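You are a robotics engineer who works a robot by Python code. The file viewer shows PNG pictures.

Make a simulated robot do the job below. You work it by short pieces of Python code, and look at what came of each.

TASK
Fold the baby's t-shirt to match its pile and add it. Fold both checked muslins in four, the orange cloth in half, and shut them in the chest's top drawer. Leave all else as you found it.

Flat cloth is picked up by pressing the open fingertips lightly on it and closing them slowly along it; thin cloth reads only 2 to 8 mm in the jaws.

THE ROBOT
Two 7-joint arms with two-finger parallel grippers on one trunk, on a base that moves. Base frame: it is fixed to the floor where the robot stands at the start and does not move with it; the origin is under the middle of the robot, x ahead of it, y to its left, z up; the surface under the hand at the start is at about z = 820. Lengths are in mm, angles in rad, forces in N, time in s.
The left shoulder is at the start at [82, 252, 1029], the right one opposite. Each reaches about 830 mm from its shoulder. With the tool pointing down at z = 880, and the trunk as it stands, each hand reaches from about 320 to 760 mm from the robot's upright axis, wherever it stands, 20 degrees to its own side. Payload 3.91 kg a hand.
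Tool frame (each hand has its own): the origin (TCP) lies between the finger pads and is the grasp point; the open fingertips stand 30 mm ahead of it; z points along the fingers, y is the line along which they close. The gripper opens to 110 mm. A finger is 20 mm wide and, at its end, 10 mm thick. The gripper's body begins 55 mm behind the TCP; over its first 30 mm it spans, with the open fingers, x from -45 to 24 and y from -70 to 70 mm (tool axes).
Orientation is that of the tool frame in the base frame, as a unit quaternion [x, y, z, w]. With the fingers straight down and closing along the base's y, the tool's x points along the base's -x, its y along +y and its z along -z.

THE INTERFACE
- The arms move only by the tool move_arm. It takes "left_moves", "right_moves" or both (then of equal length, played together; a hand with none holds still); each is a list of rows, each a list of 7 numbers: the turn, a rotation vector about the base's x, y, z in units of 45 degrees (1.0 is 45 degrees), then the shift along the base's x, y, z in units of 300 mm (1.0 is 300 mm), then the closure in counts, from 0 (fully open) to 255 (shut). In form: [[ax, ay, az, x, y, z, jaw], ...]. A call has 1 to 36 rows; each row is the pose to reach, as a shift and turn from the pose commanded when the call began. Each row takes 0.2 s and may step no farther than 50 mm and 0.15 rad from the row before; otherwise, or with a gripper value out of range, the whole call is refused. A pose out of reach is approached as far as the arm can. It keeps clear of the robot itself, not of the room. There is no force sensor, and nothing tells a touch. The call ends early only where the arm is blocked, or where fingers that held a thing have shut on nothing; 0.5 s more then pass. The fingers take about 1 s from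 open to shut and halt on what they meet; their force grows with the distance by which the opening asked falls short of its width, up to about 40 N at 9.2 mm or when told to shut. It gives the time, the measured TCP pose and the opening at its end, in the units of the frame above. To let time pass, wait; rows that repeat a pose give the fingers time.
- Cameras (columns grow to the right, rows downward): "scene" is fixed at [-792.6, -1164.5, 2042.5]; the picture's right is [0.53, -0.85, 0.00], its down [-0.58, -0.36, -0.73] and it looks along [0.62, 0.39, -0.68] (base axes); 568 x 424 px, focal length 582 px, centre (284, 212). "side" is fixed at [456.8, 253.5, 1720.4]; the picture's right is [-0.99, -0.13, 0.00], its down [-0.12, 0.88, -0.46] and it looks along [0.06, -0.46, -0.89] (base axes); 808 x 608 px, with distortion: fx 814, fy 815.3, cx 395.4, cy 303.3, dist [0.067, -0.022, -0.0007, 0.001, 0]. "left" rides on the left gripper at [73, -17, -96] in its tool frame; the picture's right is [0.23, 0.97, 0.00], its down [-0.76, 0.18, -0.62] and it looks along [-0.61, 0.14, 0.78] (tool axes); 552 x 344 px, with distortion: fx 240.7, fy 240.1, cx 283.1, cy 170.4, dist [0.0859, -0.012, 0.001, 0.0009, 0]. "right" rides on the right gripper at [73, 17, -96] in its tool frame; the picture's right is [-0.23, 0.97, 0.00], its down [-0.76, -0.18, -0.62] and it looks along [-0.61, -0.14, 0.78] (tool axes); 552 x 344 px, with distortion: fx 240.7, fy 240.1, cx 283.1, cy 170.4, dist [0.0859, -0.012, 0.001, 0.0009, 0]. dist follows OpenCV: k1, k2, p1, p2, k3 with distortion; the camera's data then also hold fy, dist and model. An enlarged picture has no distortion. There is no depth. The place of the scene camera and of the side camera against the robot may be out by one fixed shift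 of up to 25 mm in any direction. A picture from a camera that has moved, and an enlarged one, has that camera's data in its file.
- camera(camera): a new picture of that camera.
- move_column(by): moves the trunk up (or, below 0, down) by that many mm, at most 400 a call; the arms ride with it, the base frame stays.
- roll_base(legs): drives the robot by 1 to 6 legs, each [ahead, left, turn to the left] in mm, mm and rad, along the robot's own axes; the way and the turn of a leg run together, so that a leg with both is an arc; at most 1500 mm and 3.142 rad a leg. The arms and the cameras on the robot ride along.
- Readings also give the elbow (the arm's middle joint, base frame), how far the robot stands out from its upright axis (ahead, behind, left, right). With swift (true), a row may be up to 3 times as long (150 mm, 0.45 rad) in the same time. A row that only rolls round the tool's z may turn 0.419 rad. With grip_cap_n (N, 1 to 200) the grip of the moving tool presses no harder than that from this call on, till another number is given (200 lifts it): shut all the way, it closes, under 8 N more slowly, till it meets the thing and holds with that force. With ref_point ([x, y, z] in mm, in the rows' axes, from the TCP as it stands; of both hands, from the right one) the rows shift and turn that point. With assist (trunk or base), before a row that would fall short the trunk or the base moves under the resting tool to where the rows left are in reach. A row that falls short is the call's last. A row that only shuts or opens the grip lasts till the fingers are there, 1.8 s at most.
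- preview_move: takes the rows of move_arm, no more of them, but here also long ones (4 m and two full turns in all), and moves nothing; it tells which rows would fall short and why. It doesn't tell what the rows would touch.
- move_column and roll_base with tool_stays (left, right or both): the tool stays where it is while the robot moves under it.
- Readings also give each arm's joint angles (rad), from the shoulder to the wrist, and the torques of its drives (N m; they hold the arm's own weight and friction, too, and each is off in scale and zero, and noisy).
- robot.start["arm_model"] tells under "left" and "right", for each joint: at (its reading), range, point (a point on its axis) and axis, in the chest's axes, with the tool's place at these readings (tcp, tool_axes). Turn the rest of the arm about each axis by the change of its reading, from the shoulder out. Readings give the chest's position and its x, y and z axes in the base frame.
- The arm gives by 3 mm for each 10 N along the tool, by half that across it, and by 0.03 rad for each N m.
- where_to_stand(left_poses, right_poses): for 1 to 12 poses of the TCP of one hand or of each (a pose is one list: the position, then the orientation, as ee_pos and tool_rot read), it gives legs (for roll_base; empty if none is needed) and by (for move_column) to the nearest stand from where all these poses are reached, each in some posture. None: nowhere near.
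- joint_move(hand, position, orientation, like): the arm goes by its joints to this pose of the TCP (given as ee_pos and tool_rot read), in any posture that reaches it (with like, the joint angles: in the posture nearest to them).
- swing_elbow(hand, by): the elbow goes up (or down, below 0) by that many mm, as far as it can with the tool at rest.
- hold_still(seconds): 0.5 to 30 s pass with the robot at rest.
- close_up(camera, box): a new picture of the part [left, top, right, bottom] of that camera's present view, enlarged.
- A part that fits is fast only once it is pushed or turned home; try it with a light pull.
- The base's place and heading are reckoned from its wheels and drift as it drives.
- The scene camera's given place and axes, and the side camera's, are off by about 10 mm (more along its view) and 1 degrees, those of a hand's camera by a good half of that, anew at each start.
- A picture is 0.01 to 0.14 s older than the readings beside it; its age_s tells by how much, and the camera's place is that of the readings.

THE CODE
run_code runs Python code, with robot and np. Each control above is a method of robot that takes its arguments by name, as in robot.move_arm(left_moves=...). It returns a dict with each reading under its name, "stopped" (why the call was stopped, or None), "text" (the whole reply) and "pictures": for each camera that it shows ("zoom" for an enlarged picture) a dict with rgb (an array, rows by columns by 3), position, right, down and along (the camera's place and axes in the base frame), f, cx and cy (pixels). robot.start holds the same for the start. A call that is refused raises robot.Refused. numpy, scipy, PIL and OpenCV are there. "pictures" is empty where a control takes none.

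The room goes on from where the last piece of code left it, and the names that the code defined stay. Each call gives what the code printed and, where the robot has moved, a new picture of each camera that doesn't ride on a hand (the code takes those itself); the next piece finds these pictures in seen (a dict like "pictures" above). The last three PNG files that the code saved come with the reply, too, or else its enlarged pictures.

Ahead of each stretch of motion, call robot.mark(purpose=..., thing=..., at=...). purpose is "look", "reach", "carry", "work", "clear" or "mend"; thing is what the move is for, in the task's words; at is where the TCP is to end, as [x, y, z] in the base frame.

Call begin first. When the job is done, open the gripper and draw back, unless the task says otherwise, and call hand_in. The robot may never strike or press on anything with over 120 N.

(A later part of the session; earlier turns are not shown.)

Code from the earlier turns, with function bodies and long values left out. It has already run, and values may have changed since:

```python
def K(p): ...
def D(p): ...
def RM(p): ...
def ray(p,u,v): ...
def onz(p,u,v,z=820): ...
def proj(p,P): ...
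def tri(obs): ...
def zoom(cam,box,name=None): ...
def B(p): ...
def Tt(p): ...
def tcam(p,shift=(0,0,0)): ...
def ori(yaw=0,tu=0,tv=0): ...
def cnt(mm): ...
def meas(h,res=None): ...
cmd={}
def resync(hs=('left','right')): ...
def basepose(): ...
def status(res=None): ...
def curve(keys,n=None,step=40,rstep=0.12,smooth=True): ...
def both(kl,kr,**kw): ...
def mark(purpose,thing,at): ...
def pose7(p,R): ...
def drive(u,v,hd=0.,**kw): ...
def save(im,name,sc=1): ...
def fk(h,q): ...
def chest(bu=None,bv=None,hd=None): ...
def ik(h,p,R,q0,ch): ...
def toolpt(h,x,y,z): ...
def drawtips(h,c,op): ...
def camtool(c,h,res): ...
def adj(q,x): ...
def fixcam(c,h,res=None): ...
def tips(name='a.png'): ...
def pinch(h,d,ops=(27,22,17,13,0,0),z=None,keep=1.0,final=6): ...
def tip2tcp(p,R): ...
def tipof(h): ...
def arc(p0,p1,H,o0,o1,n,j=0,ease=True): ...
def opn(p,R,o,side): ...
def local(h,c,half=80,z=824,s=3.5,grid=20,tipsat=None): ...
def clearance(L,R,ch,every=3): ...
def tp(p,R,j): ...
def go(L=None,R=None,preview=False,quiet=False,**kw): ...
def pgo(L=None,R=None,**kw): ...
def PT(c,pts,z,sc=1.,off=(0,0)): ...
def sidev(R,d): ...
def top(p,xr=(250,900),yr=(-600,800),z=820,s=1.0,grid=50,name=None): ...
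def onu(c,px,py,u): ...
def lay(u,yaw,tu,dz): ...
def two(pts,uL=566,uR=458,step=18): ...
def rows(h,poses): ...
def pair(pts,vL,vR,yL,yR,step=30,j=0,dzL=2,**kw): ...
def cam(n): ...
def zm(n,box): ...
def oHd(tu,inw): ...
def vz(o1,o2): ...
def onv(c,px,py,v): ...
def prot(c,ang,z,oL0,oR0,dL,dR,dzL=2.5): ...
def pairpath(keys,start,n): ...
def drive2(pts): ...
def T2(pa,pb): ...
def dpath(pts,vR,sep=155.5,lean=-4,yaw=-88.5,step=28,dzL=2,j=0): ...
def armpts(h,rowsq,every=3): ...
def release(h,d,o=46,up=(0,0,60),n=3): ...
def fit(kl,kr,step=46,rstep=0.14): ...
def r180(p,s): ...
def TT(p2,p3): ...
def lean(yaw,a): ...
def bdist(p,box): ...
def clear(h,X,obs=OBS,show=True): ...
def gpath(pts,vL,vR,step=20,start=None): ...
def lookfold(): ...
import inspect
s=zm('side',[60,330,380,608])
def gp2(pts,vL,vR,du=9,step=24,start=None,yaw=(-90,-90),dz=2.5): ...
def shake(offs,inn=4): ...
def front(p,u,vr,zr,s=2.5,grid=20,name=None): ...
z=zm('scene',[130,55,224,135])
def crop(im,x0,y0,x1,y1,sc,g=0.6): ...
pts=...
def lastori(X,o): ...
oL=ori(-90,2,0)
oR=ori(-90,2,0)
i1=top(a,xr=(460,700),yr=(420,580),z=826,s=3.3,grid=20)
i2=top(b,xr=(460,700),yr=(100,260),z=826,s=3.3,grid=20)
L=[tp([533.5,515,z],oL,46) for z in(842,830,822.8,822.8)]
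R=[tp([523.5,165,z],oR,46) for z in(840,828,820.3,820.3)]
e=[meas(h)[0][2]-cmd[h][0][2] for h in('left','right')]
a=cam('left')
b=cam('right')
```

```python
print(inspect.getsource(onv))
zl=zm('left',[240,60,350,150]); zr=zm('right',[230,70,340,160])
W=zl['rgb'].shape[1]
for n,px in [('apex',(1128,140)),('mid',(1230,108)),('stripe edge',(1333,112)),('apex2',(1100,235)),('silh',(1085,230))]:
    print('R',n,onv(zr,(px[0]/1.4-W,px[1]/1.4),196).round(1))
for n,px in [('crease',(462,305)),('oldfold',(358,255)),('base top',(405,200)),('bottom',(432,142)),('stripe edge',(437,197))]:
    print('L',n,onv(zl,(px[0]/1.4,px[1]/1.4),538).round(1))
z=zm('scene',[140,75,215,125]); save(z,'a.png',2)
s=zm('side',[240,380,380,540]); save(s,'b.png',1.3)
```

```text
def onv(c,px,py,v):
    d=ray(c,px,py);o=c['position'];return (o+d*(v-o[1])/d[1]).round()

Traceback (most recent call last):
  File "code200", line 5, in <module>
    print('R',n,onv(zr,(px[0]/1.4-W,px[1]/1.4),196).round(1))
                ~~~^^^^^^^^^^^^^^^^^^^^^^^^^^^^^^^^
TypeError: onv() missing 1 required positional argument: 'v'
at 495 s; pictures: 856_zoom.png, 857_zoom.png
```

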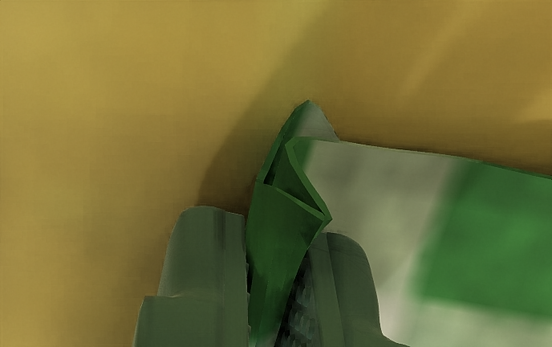

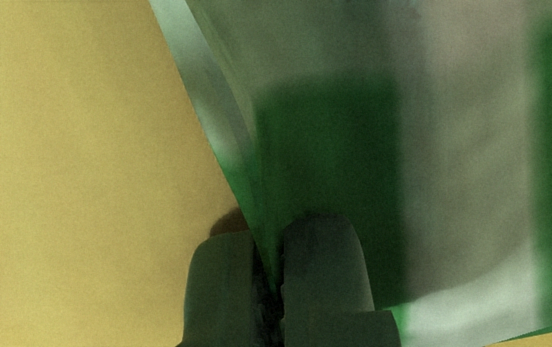

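```python
for n,px in [('apex',(1128,140)),('mid',(1230,108)),('stripe edge',(1333,112)),('apex2',(1120,225)),('silh',(1085,230))]:
    print('R',n,onv(zr,px[0]/1.4-W,px[1]/1.4,196))
for n,px in [('crease',(462,305)),('oldfold',(358,255)),('base top',(405,200)),('bottom',(432,142)),('stripe edge',(437,197))]:
    print('L',n,onv(zl,px[0]/1.4,px[1]/1.4,538))
z=zm('scene',[140,75,215,125]); save(z,'a.png',2)
s=zm('side',[240,380,380,540]); save(s,'b.png',1.3)
```

```text
R apex [545. 196. 825.]
R mid [555. 196. 824.]
R stripe edge [564. 196. 831.]
R apex2 [543. 196. 844.]
R silh [540. 196. 843.]
L crease [556. 538. 849.]
L oldfold [546. 538. 842.]
L base top [552. 538. 827.]
L bottom [558. 538. 807.]
L stripe edge [556. 538. 824.]
at 495 s; pictures: a.png, b.png
```

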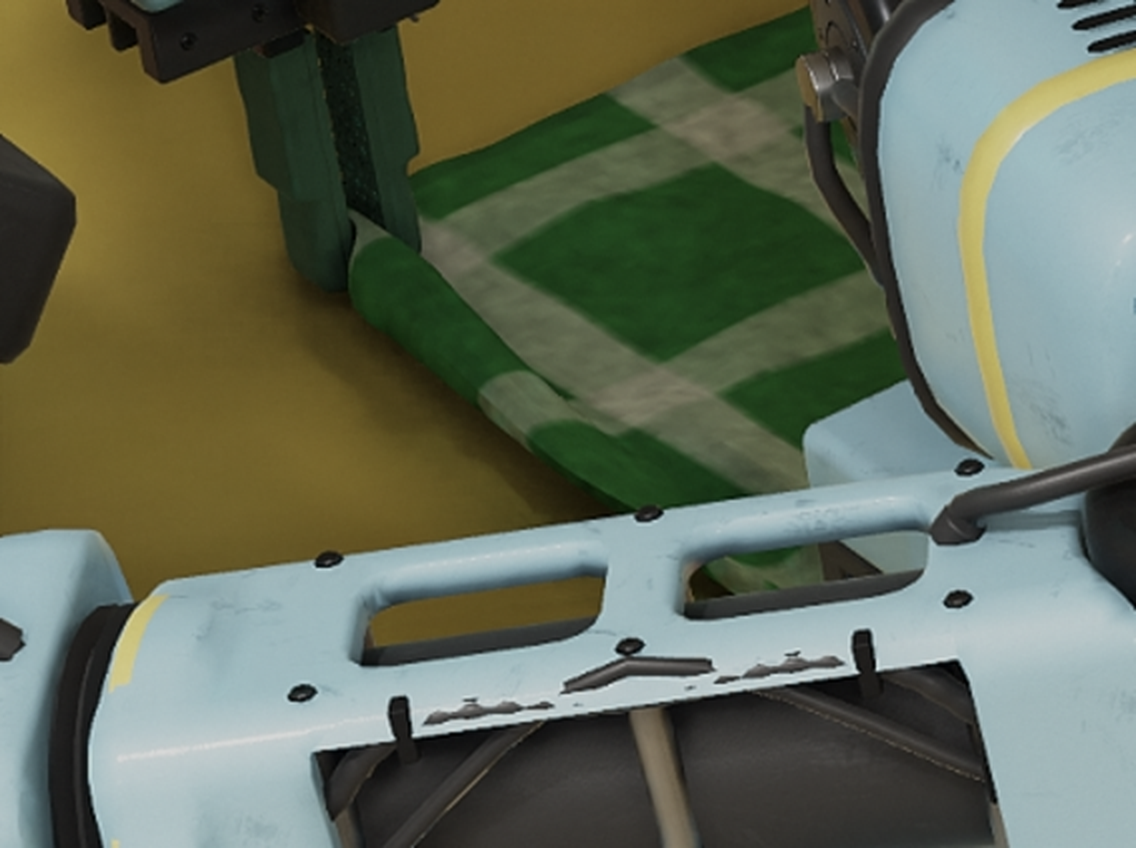

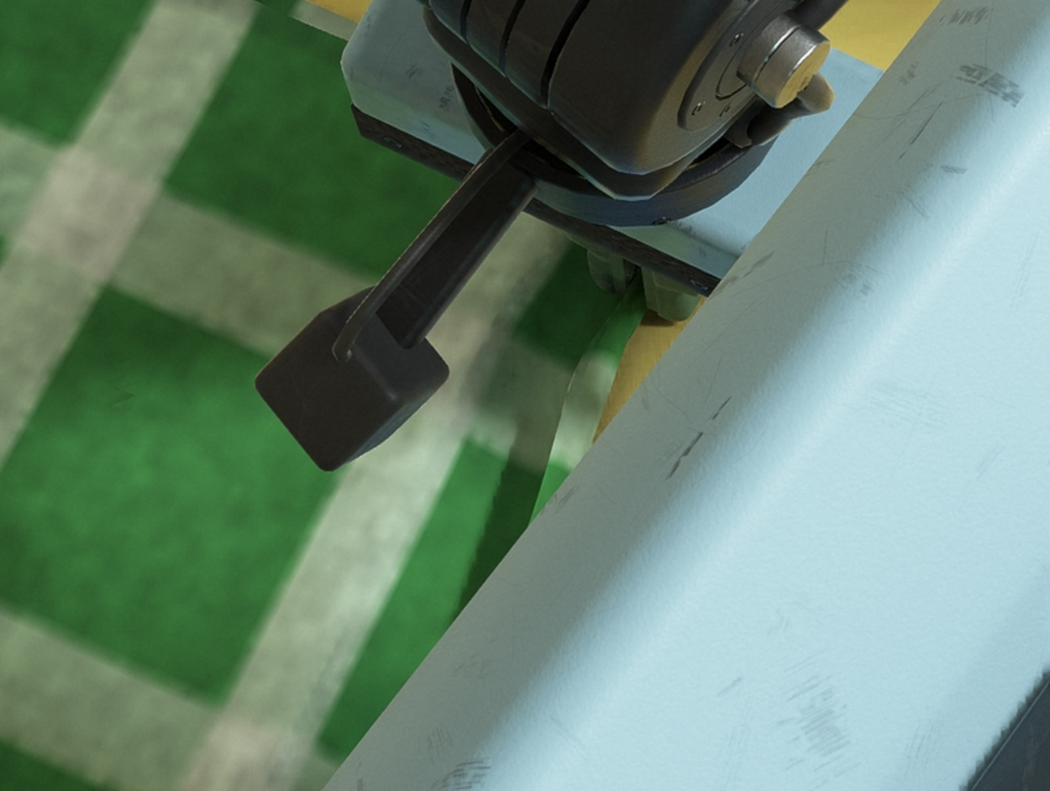

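```python
def rel_then(h,d,o,keys):
    p,Rr,j=cmd[h]; s=sidev(Rr,d)
    pre=[(opn(p+[0,0,3],Rr,16,s),Rr,16),(opn(p+[0,0,5],Rr,o-6,s),Rr,o-6)]
    k0=(opn(p+[0,0,16],Rr,o,s),Rr,o)
    return pre+[k0],[k0]+keys
oL=ori(-90,0,0); oR=ori(-90,0,0)
pl,kl=rel_then('left',[1,0,0],38,[tp([560,516,872],ori(-90,2,0),38),tp([660,519,876],oL,38),tp([722,521,858],oL,38)])
pr,kr=rel_then('right',[1,0,0],38,[tp([552,166,870],ori(-90,2,0),38),tp([660,169,874],oR,38),tp([724,171,856],oR,38)])
L,R=fit(kl,kr,step=42); L=pl+L; R=pr+R
if go(L,R,preview=True):
    mark('mend','green checked muslin',[722,521,888])
    go(L,R)
    a=cam('left');b=cam('right')
    save(np.concatenate([a['rgb'],b['rgb']],1),'a.png',1.4)
    i1=top(a,xr=(560,800),yr=(420,580),z=824,s=3.3,grid=20); i2=top(b,xr=(560,800),yr=(100,260),z=824,s=3.3,grid=20)
    save(np.concatenate([i1,i2],1),'b.png')
    save(zm('scene',[140,55,270,150]),'c.png',1.8)
```

```text
every row is in reach
left pos [722.2 521.7 887.7] err [ 0.2  0.7 -0.3] rerr 0.003 z [-0.  0. -1.] x [0. 1. 0.] open 38.0 q [ 2.33  0.45 -1.72  1.21  1.74 -1.56 -0.82] elb [ 478.  710. 1078.]
right pos [722.9 171.4 886.2] err [-1.1  0.4  0.2] rerr 0.002 z [ 0.  0. -1.] x [-0.  1.  0.] open 37.5 q [ 2.31  0.41 -1.69  1.18 -1.42  1.56 -0.82] elb [ 479.  -16. 1074.]
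t 497.2 base [ 86. 341.] -0.005 chest z 1042.5 stopped None
at 497 s; pictures: scene, side, a.png, b.png, c.png
```

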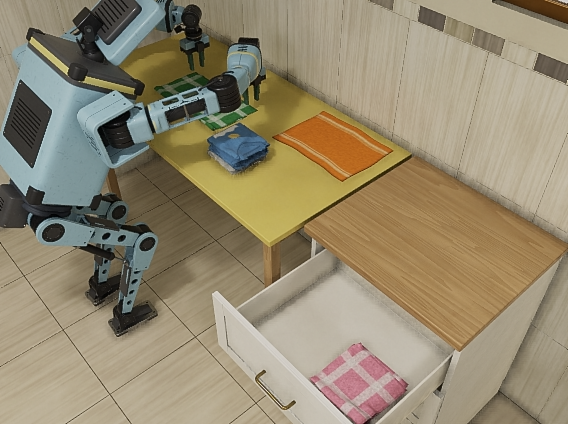

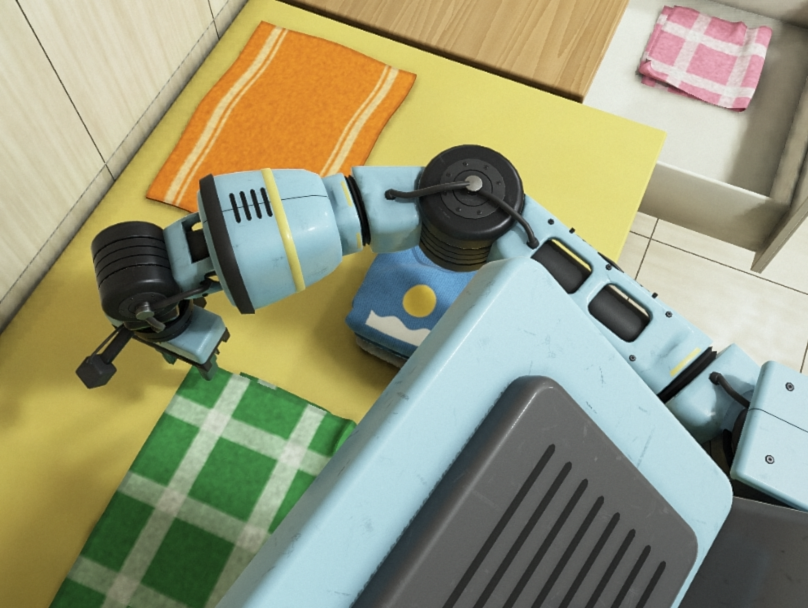

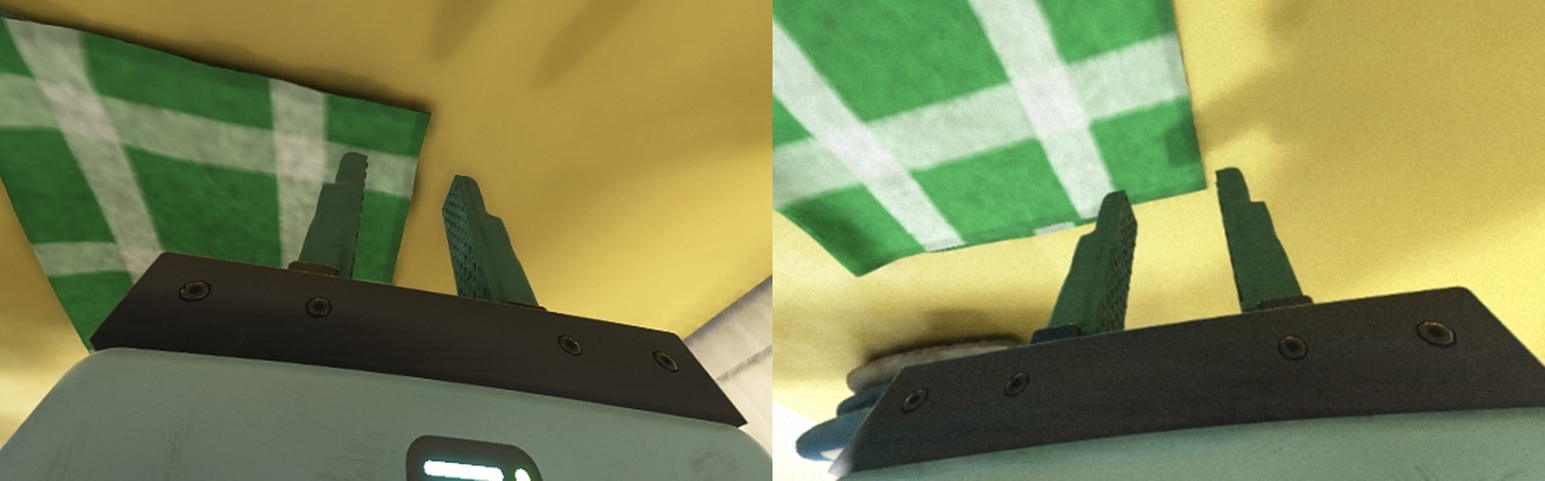

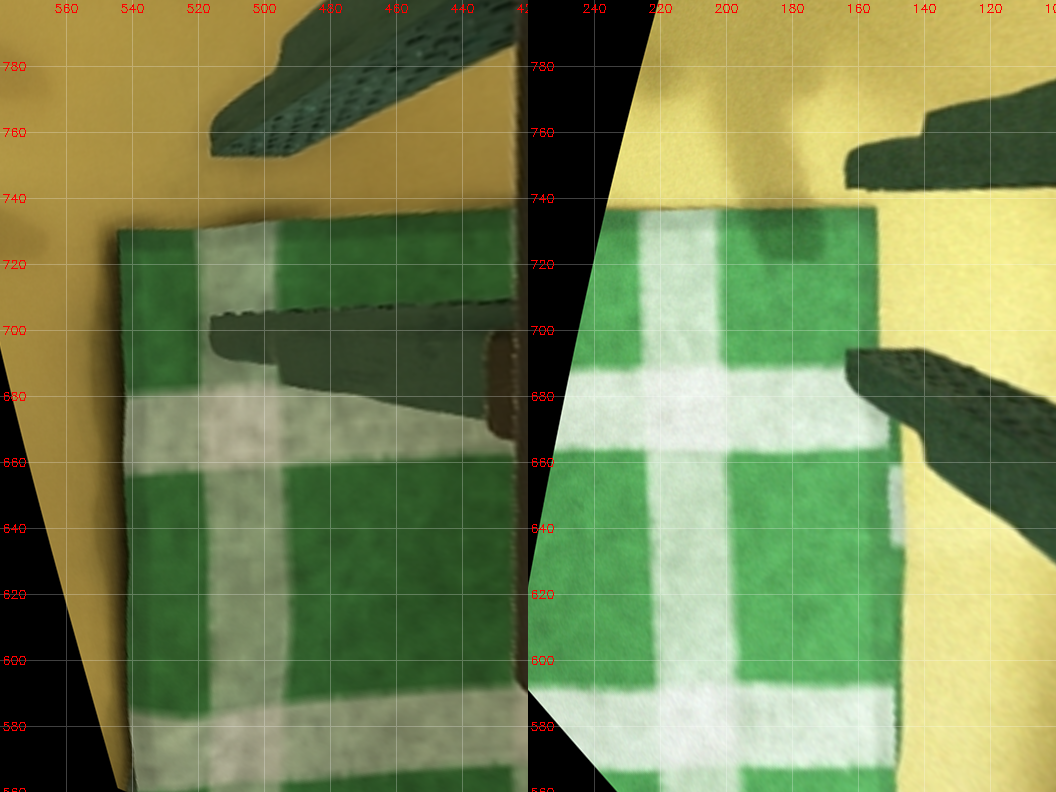

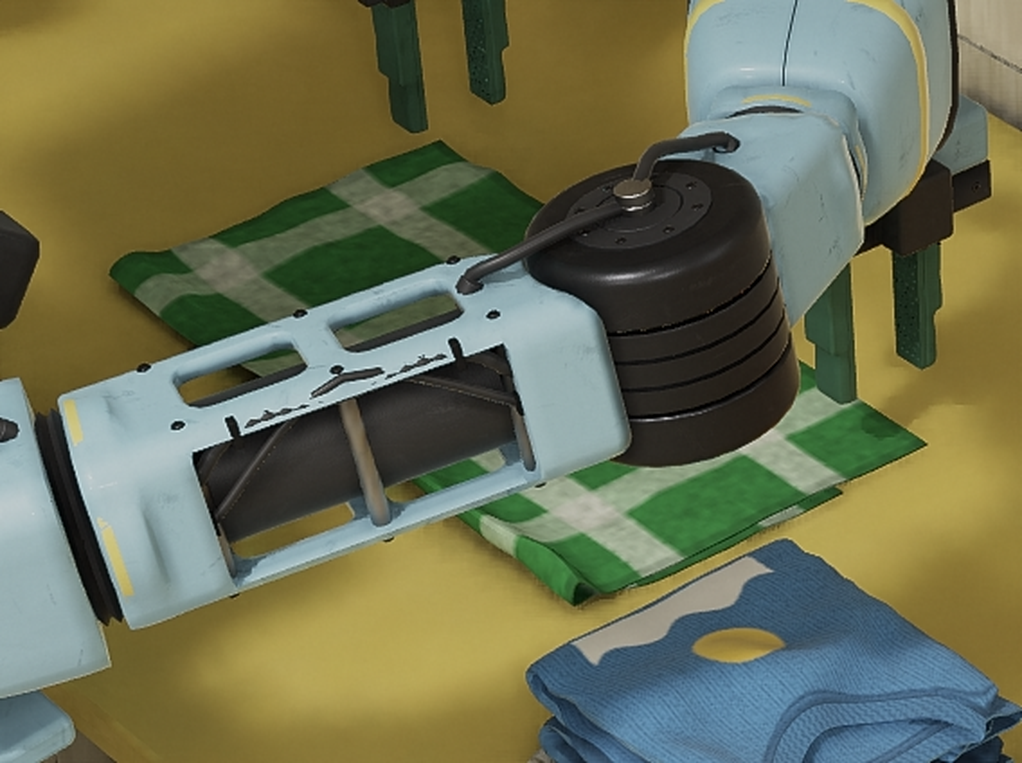

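```python
oL=ori(-90,-1.5,0); oR=ori(-90,-1.5,0)
L=[tp([722.5,523,z],oL,38) for z in(842,830,822.0,822.0)]
R=[tp([727,174,z],oR,38) for z in(840,828,819.5,819.5)]
mark('mend','green checked muslin',[707,523,852])
go(L,R,quiet=True)
e=[meas(h)[0][2]-cmd[h][0][2] for h in('left','right')]; print(e)
if all(1.5<x<6.5 for x in e):
    ops=(32,27,22,17,13,0,0)
    go(pinch('left',[-1,0],ops),pinch('right',[-1,0],ops))
a=cam('left');b=cam('right')
save(np.concatenate([a['rgb'],b['rgb']],1),'a.png',1.4)
save(np.concatenate([zm('left',[240,60,350,150])['rgb'],zm('right',[230,70,340,160])['rgb']],1),'b.png',1.4)
```

```text
[np.float64(3.910280250733308), np.float64(2.3102802507332854)]
left pos [707.9 522.2 857.8] err [ 0.6 -0.8  5.8] rerr 0.009 z [-0.02  0.   -1.  ] x [0. 1. 0.] open 7.2 q [ 2.28  0.49 -1.71  1.29  1.7  -1.52 -0.78] elb [ 476.  721. 1061.]
right pos [712.  174.8 852.2] err [0.2 0.8 2.7] rerr 0.007 z [-0.02  0.   -1.  ] x [-0.01  1.    0.  ] open 4.2 q [ 2.26  0.42 -1.7   1.23 -1.44  1.53 -0.79] elb [ 479.  -22. 1057.]
t 499.8 base [ 86. 341.] -0.005 chest z 1042.7 stopped None
at 500 s; pictures: scene, side, a.png, b.png
```

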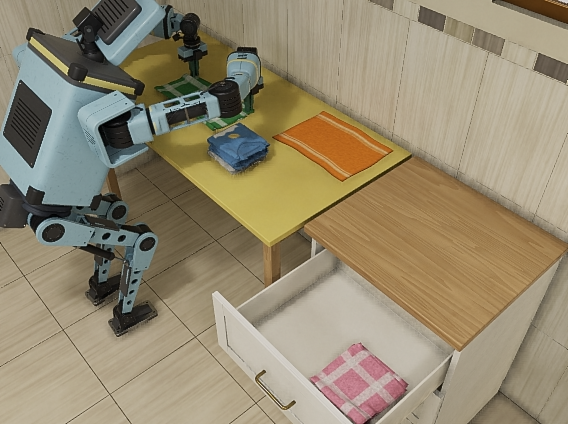

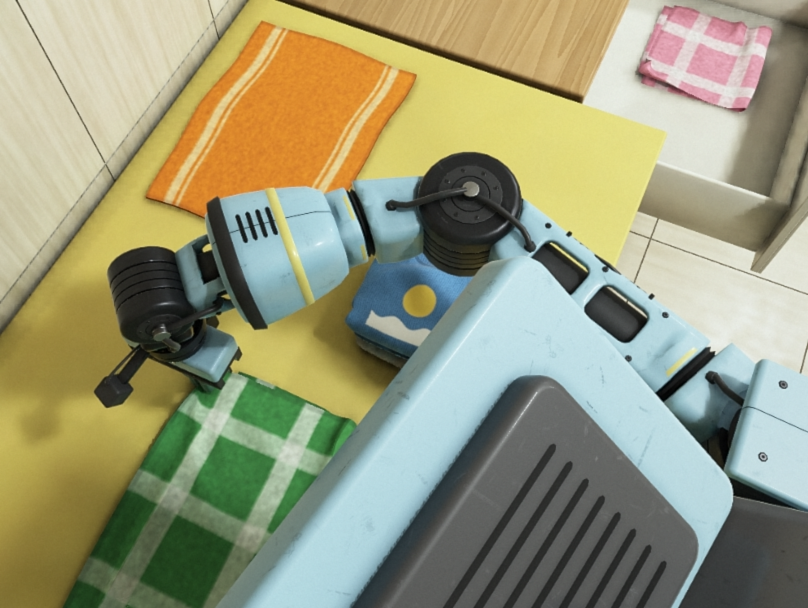

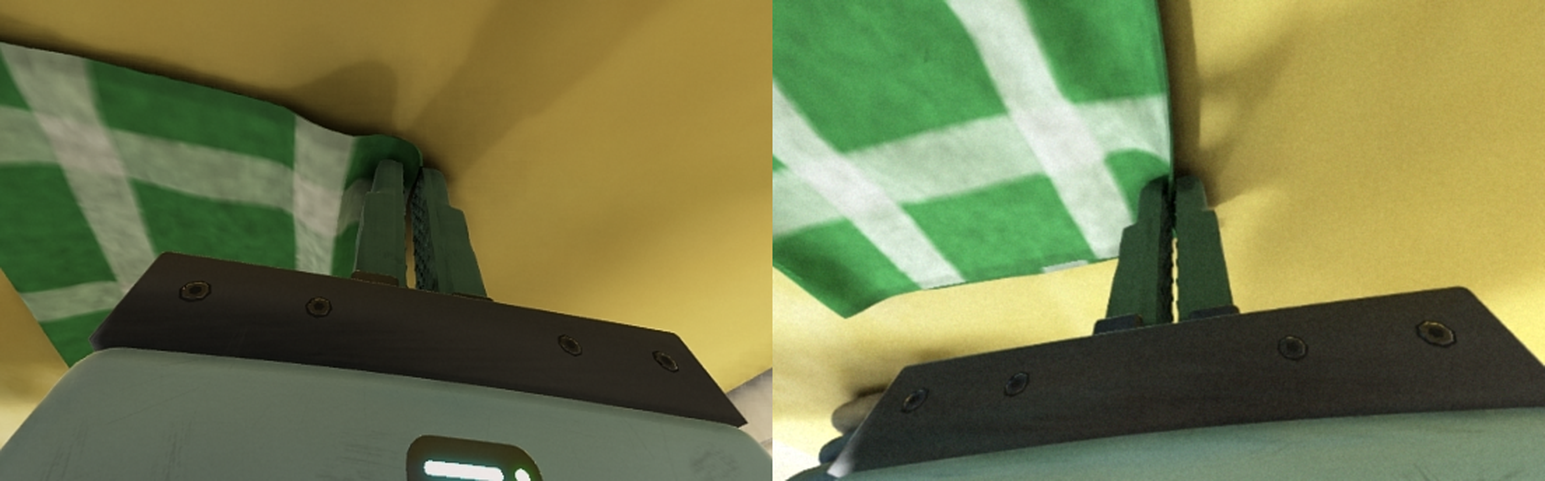

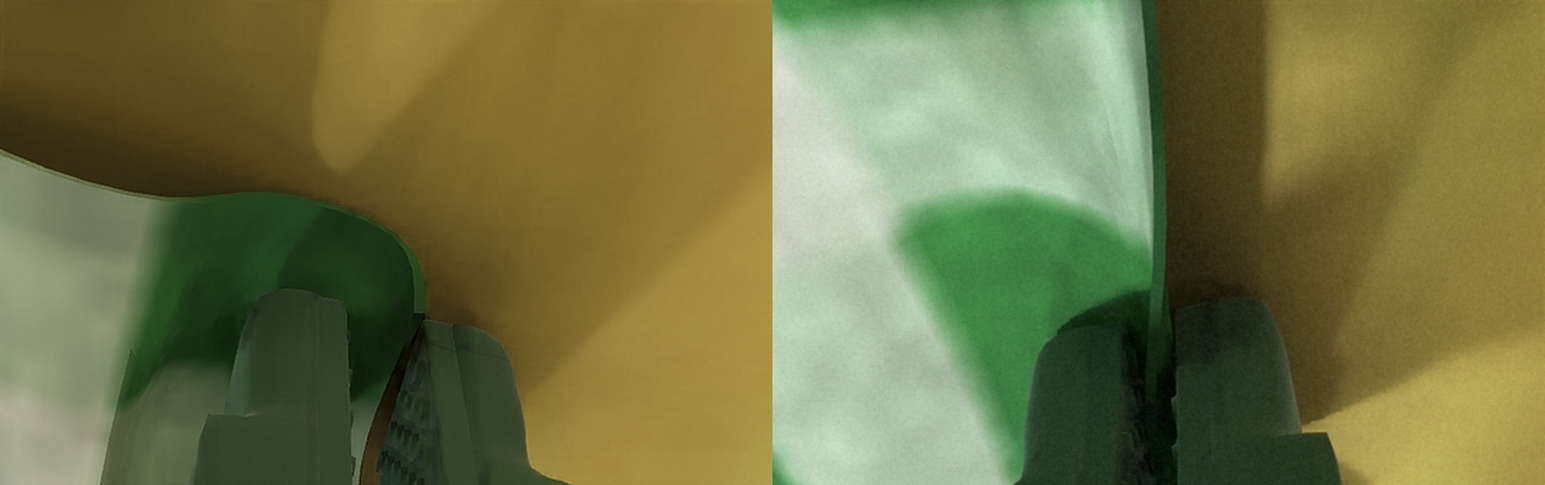

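```python
L,R=gp2([(702,855,-8),(655,932,-12),(575,986,-5),(500,998,3),(462,984,8),(448,962,8)],524,173.5,du=-3,step=26)
if go(L,R,preview=True):
    clear('left',L); clear('right',R)
    mark('mend','green checked muslin',[441,524,994])
    go(L,R)
    a=cam('left');b=cam('right')
    save(np.concatenate([a['rgb'],b['rgb']],1),'a.png',1.4)
    i1=top(a,xr=(430,760),yr=(380,600),z=824,s=2.5,grid=20); i2=top(b,xr=(430,760),yr=(90,310),z=824,s=2.5,grid=20)
    save(np.concatenate([i1,i2],1),'b.png')
    save(zm('scene',[130,45,260,145]),'c.png',1.8)
```

```text
every row is in reach
left []
right []
NOTE stopped in row 5 (left hand) the held thing left the tool; the commanded pose is now the measured one
STOPPED stopped in row 5 (left hand): the held thing left the tool; the commanded pose is now the measured one
left pos [673.  524.7 946.4] err [232.2   0.7 -47.8] rerr 0.327 z [-0.19  0.   -0.98] x [0. 1. 0.] open 0.0 q [ 2.38  0.48 -1.64  1.26  1.88 -1.79 -0.76] elb [ 471.  719. 1100.]
right pos [675.5 173.6 944.1] err [ 2.316e+02  1.000e-01 -4.760e+01] rerr 0.332 z [-0.19  0.   -0.98] x [-0.  1.  0.] open 1.8 q [ 2.37  0.42 -1.63  1.21 -1.26  1.79 -0.77] elb [ 473.  -21. 1098.]
t 501.1 base [ 86. 342.] -0.005 chest z 1046.7 stopped stopped in row 5 (left hand): the held thing left the tool; the commanded pose is now the measured one
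at 501 s; pictures: scene, side, a.png, b.png, c.png
```

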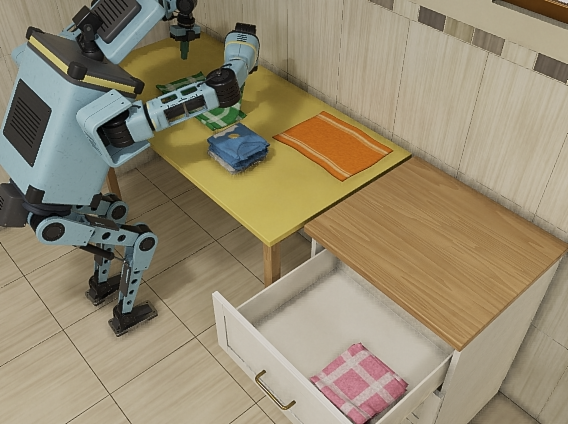

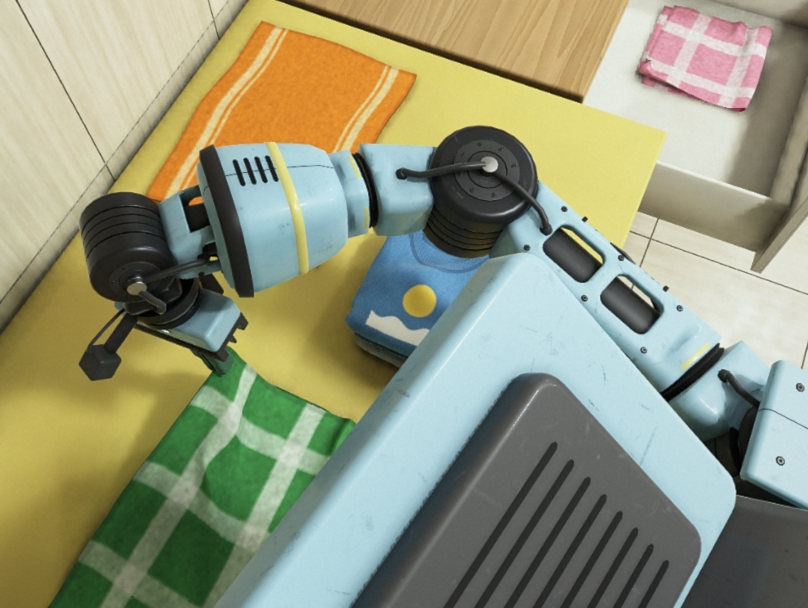

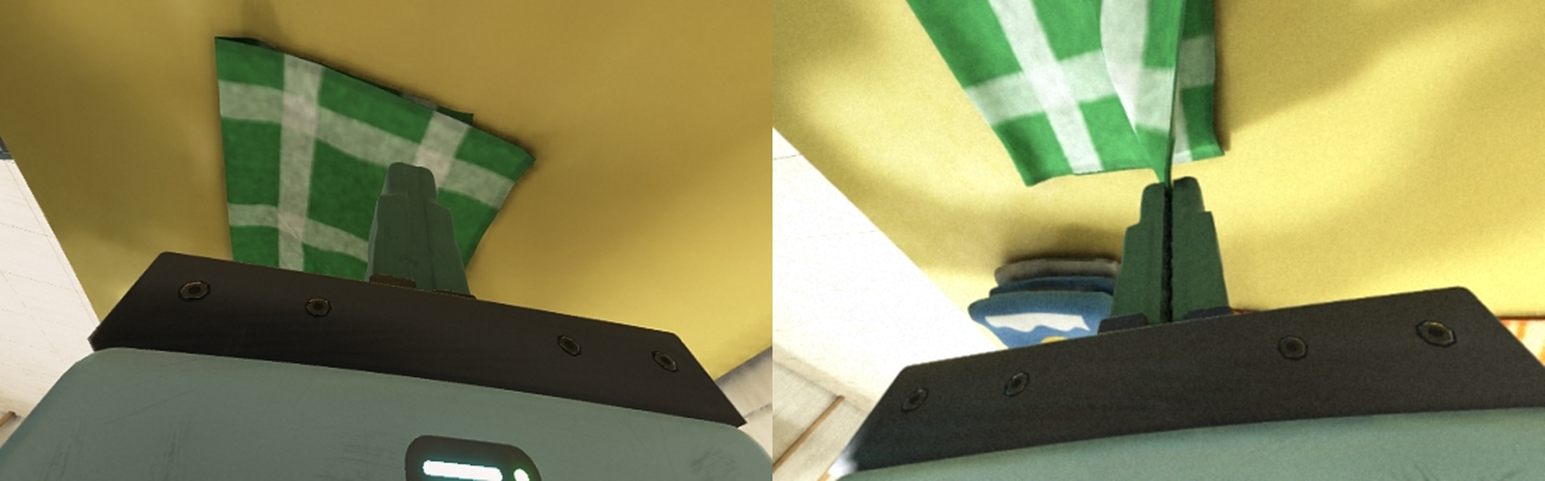

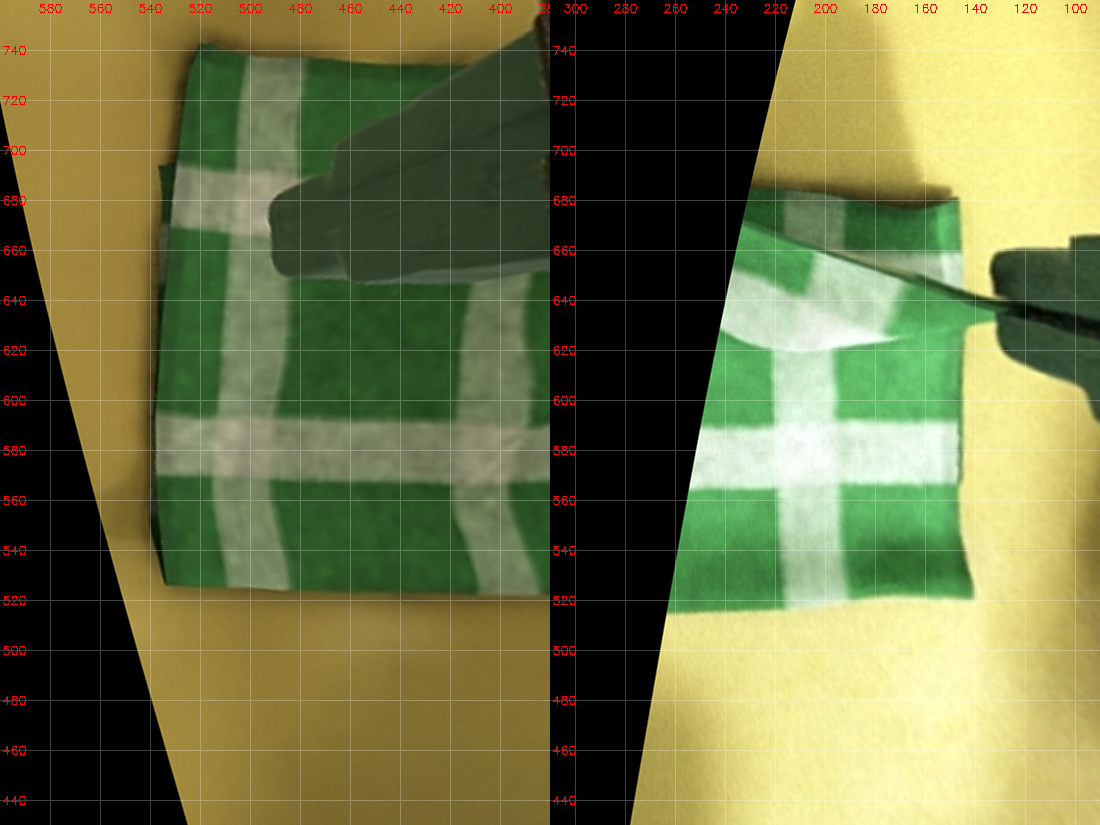

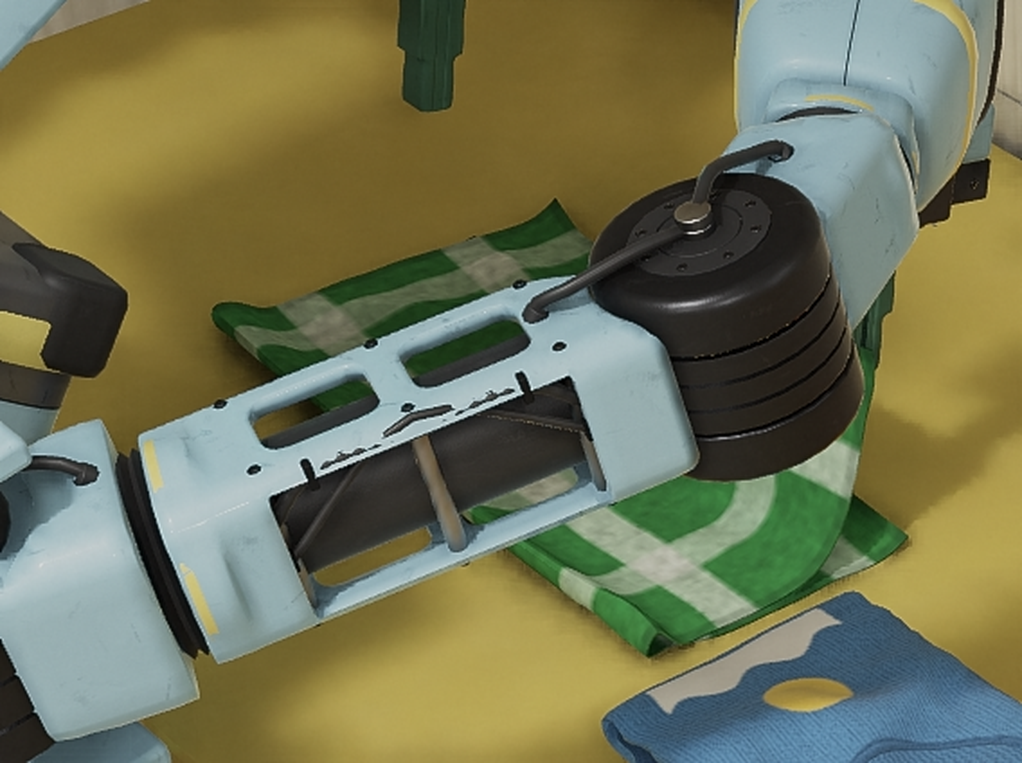

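```python
print(cmd['left'][0],cmd['right'][0],cmd['right'][2])
p,Rr,j=cmd['right']; cmd['right']=(p,Rr,0)
oL=ori(-92,-1.5,0)
kl=[cmd['left'],tp([712,506,880],oL,46),tp([721.5,502,845],oL,46)]
L,_=fit(kl,None,step=22); L+=[tp([721.5,502,z],oL,46) for z in(831,822.4,822.4)]
mark('mend','green checked muslin',[702,502,852])
go(L,None,quiet=True)
e=meas('left')[0][2]-cmd['left'][0][2]; print(e)
a0=zm('left',[220,50,370,160])
if 1.5<e<6.5:
    go(pinch('left',[-1,0.03],(39,33,27,22,17,13,0,0)),None)
save(np.concatenate([a0['rgb'],zm('left',[220,50,370,160])['rgb']],1),'b.png',1.4)
```

```text
[673.04585456 524.67571667 946.4       ] [675.47450351 173.57659724 944.1       ] 0.0
3.6102802507333536
left pos [702.2 501.8 856.5] err [-0.1 -0.8  4.1] rerr 0.006 z [-0.02 -0.   -1.  ] x [ 0.03  1.   -0.  ] open 5.2 q [ 2.25  0.46 -1.69  1.3   1.68 -1.53 -0.76] elb [ 480.  711. 1060.]
right pos [674.7 173.5 944.3] err [-0.8 -0.   0.2] rerr 0.003 z [-0.19  0.   -0.98] x [-0.  1.  0.] open 1.8 q [ 2.37  0.42 -1.63  1.21 -1.26  1.79 -0.77] elb [ 473.  -21. 1099.]
t 505.1 base [ 86. 342.] -0.005 chest z 1047.2 stopped None
at 505 s; pictures: scene, side, b.png
```

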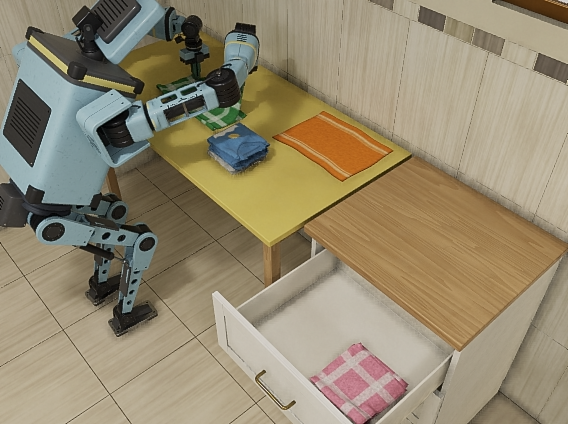

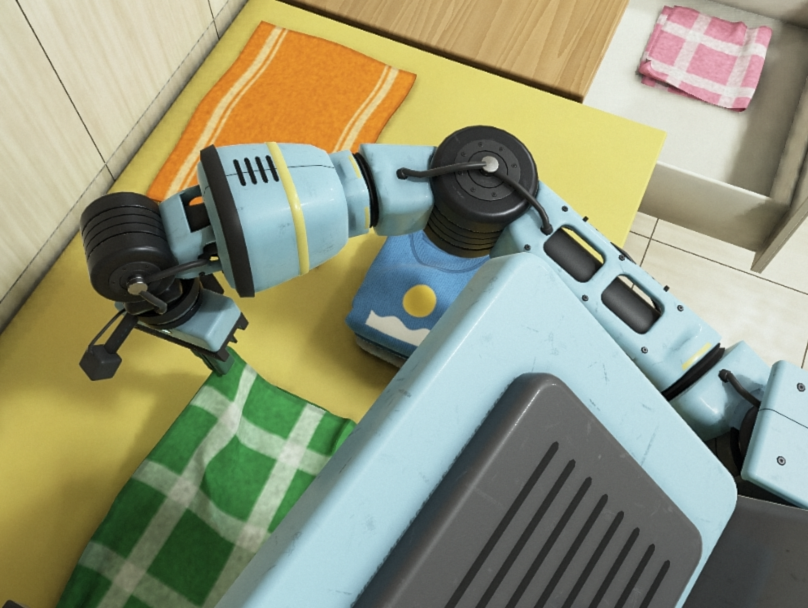

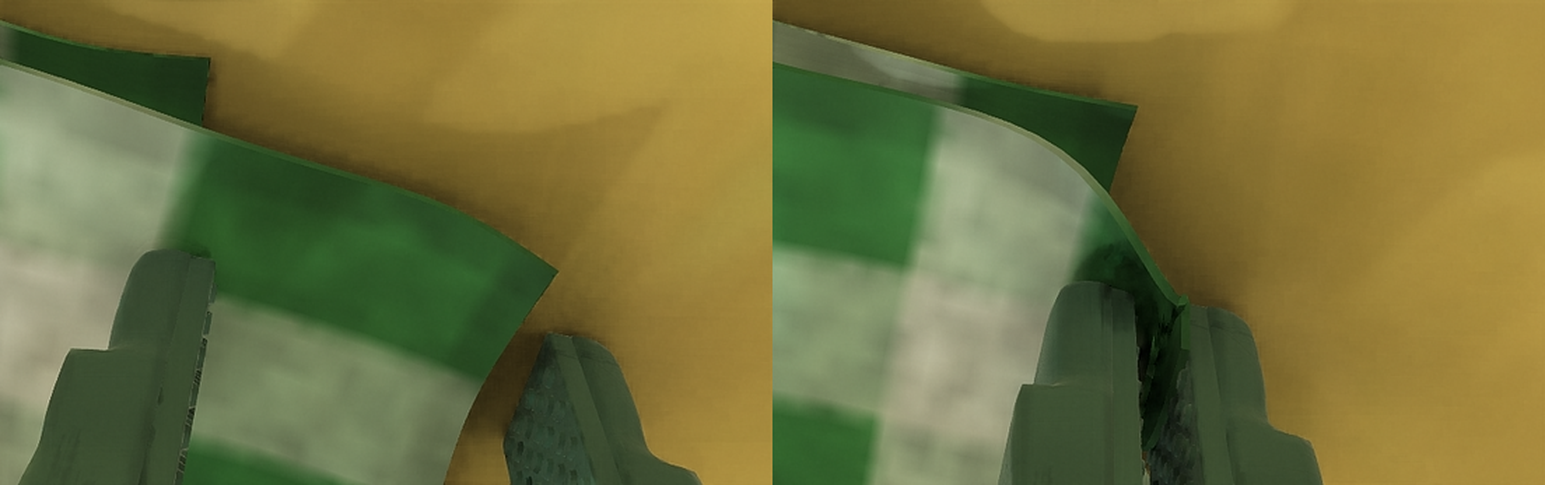

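```python
kl=[cmd['left'],tp([701,503,832],oL,0),tp([692,510,870],ori(-91,-6,0),0),tp([668,521,917],ori(-90,-11,0),0)]
L=[tp([701.5,502.5,827],oL,0)]+fit(kl,None,step=22)[0]
mark('mend','green checked muslin',[673,521,946])
go(L,None)
a=cam('left');b=cam('right')
save(np.concatenate([a['rgb'],b['rgb']],1),'a.png',1.4)
save(np.concatenate([zm('left',[220,50,370,160])['rgb'],zm('right',[210,60,360,170])['rgb']],1),'b.png',1.4)
```

```text
left pos [673.  521.1 947.1] err [-0.7  0.1  0.7] rerr 0.009 z [-0.18 -0.   -0.98] x [-0.  1. -0.] open 2.8 q [ 2.38  0.48 -1.63  1.25  1.88 -1.79 -0.76] elb [ 472.  717. 1099.]
right pos [674.9 173.8 944.2] err [-0.6  0.2  0.1] rerr 0.003 z [-0.19  0.   -0.98] x [-0.  1.  0.] open 1.8 q [ 2.37  0.42 -1.64  1.21 -1.26  1.79 -0.77] elb [ 473.  -20. 1100.]
t 506.8 base [ 86. 342.] -0.005 chest z 1046.2 stopped None
at 507 s; pictures: scene, side, a.png, b.png
```

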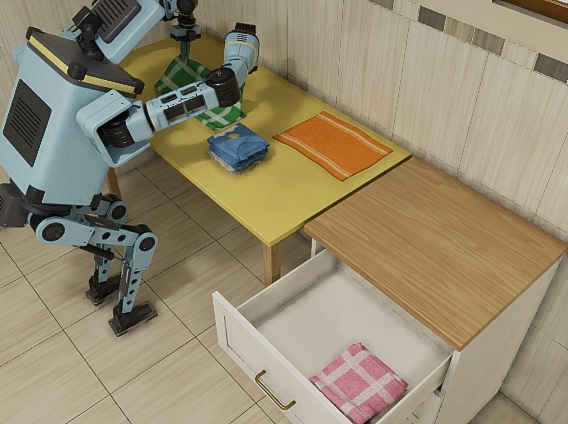

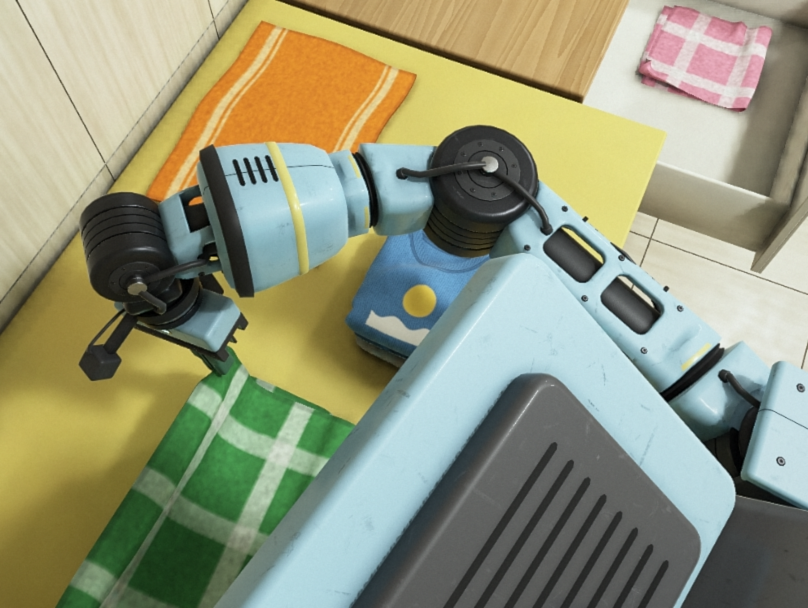

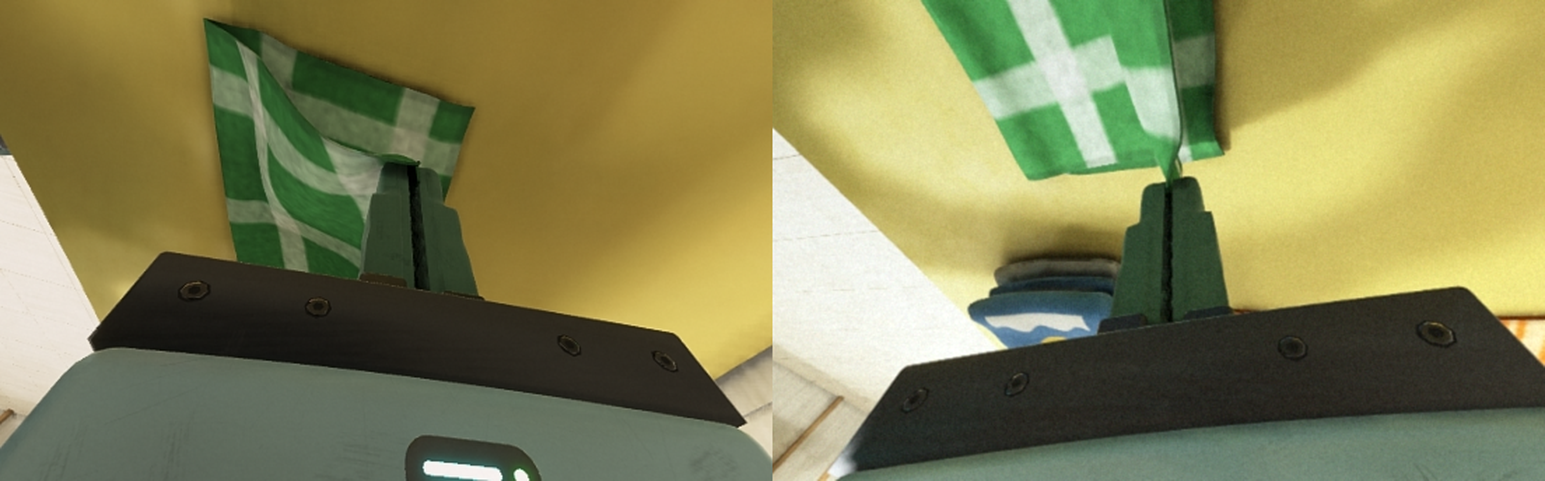

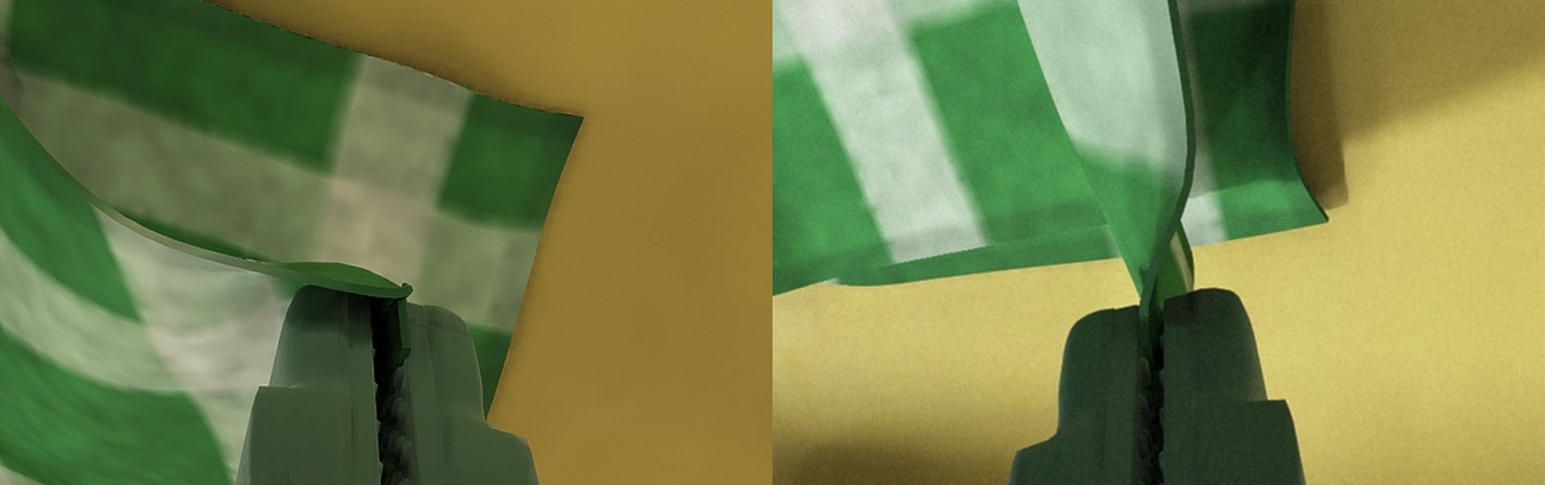

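```python
L,R=gp2([(640,950,-11),(575,992,-5),(500,1004,3),(462,990,8),(446,968,8)],528,173.5,du=2,step=26)
if go(L,R,preview=True):
    mark('mend','green checked muslin',[444,528,1000])
    go(L,R)
    a=cam('left');b=cam('right')
    save(np.concatenate([a['rgb'],b['rgb']],1),'a.png',1.4)
    i1=top(a,xr=(420,760),yr=(380,600),z=824,s=2.5,grid=20); i2=top(b,xr=(420,760),yr=(90,310),z=824,s=2.5,grid=20)
    save(np.concatenate([i1,i2],1),'b.png')
    save(zm('scene',[130,45,260,145]),'c.png',1.8)
```

```text
every row is in reach
left pos [ 443.6  527.7 1000.5] err [-0.3 -0.3  0.3] rerr 0.008 z [ 0.14 -0.01 -0.99] x [ 0.    1.   -0.01] open 2.8 q [ 2.62  0.89 -1.48  2.36  1.96 -1.66 -0.06] elb [ 377.  831. 1142.]
right pos [441.3 173.9 998. ] err [-0.6  0.4  0.3] rerr 0.006 z [ 0.14  0.01 -0.99] x [-0.    1.    0.01] open 1.8 q [ 2.66  0.81 -1.52  2.35 -1.18  1.61 -0.03] elb [ 382. -133. 1156.]
t 509.8 base [ 86. 342.] -0.005 chest z 1046.5 stopped None
at 510 s; pictures: scene, side, a.png, b.png, c.png
```

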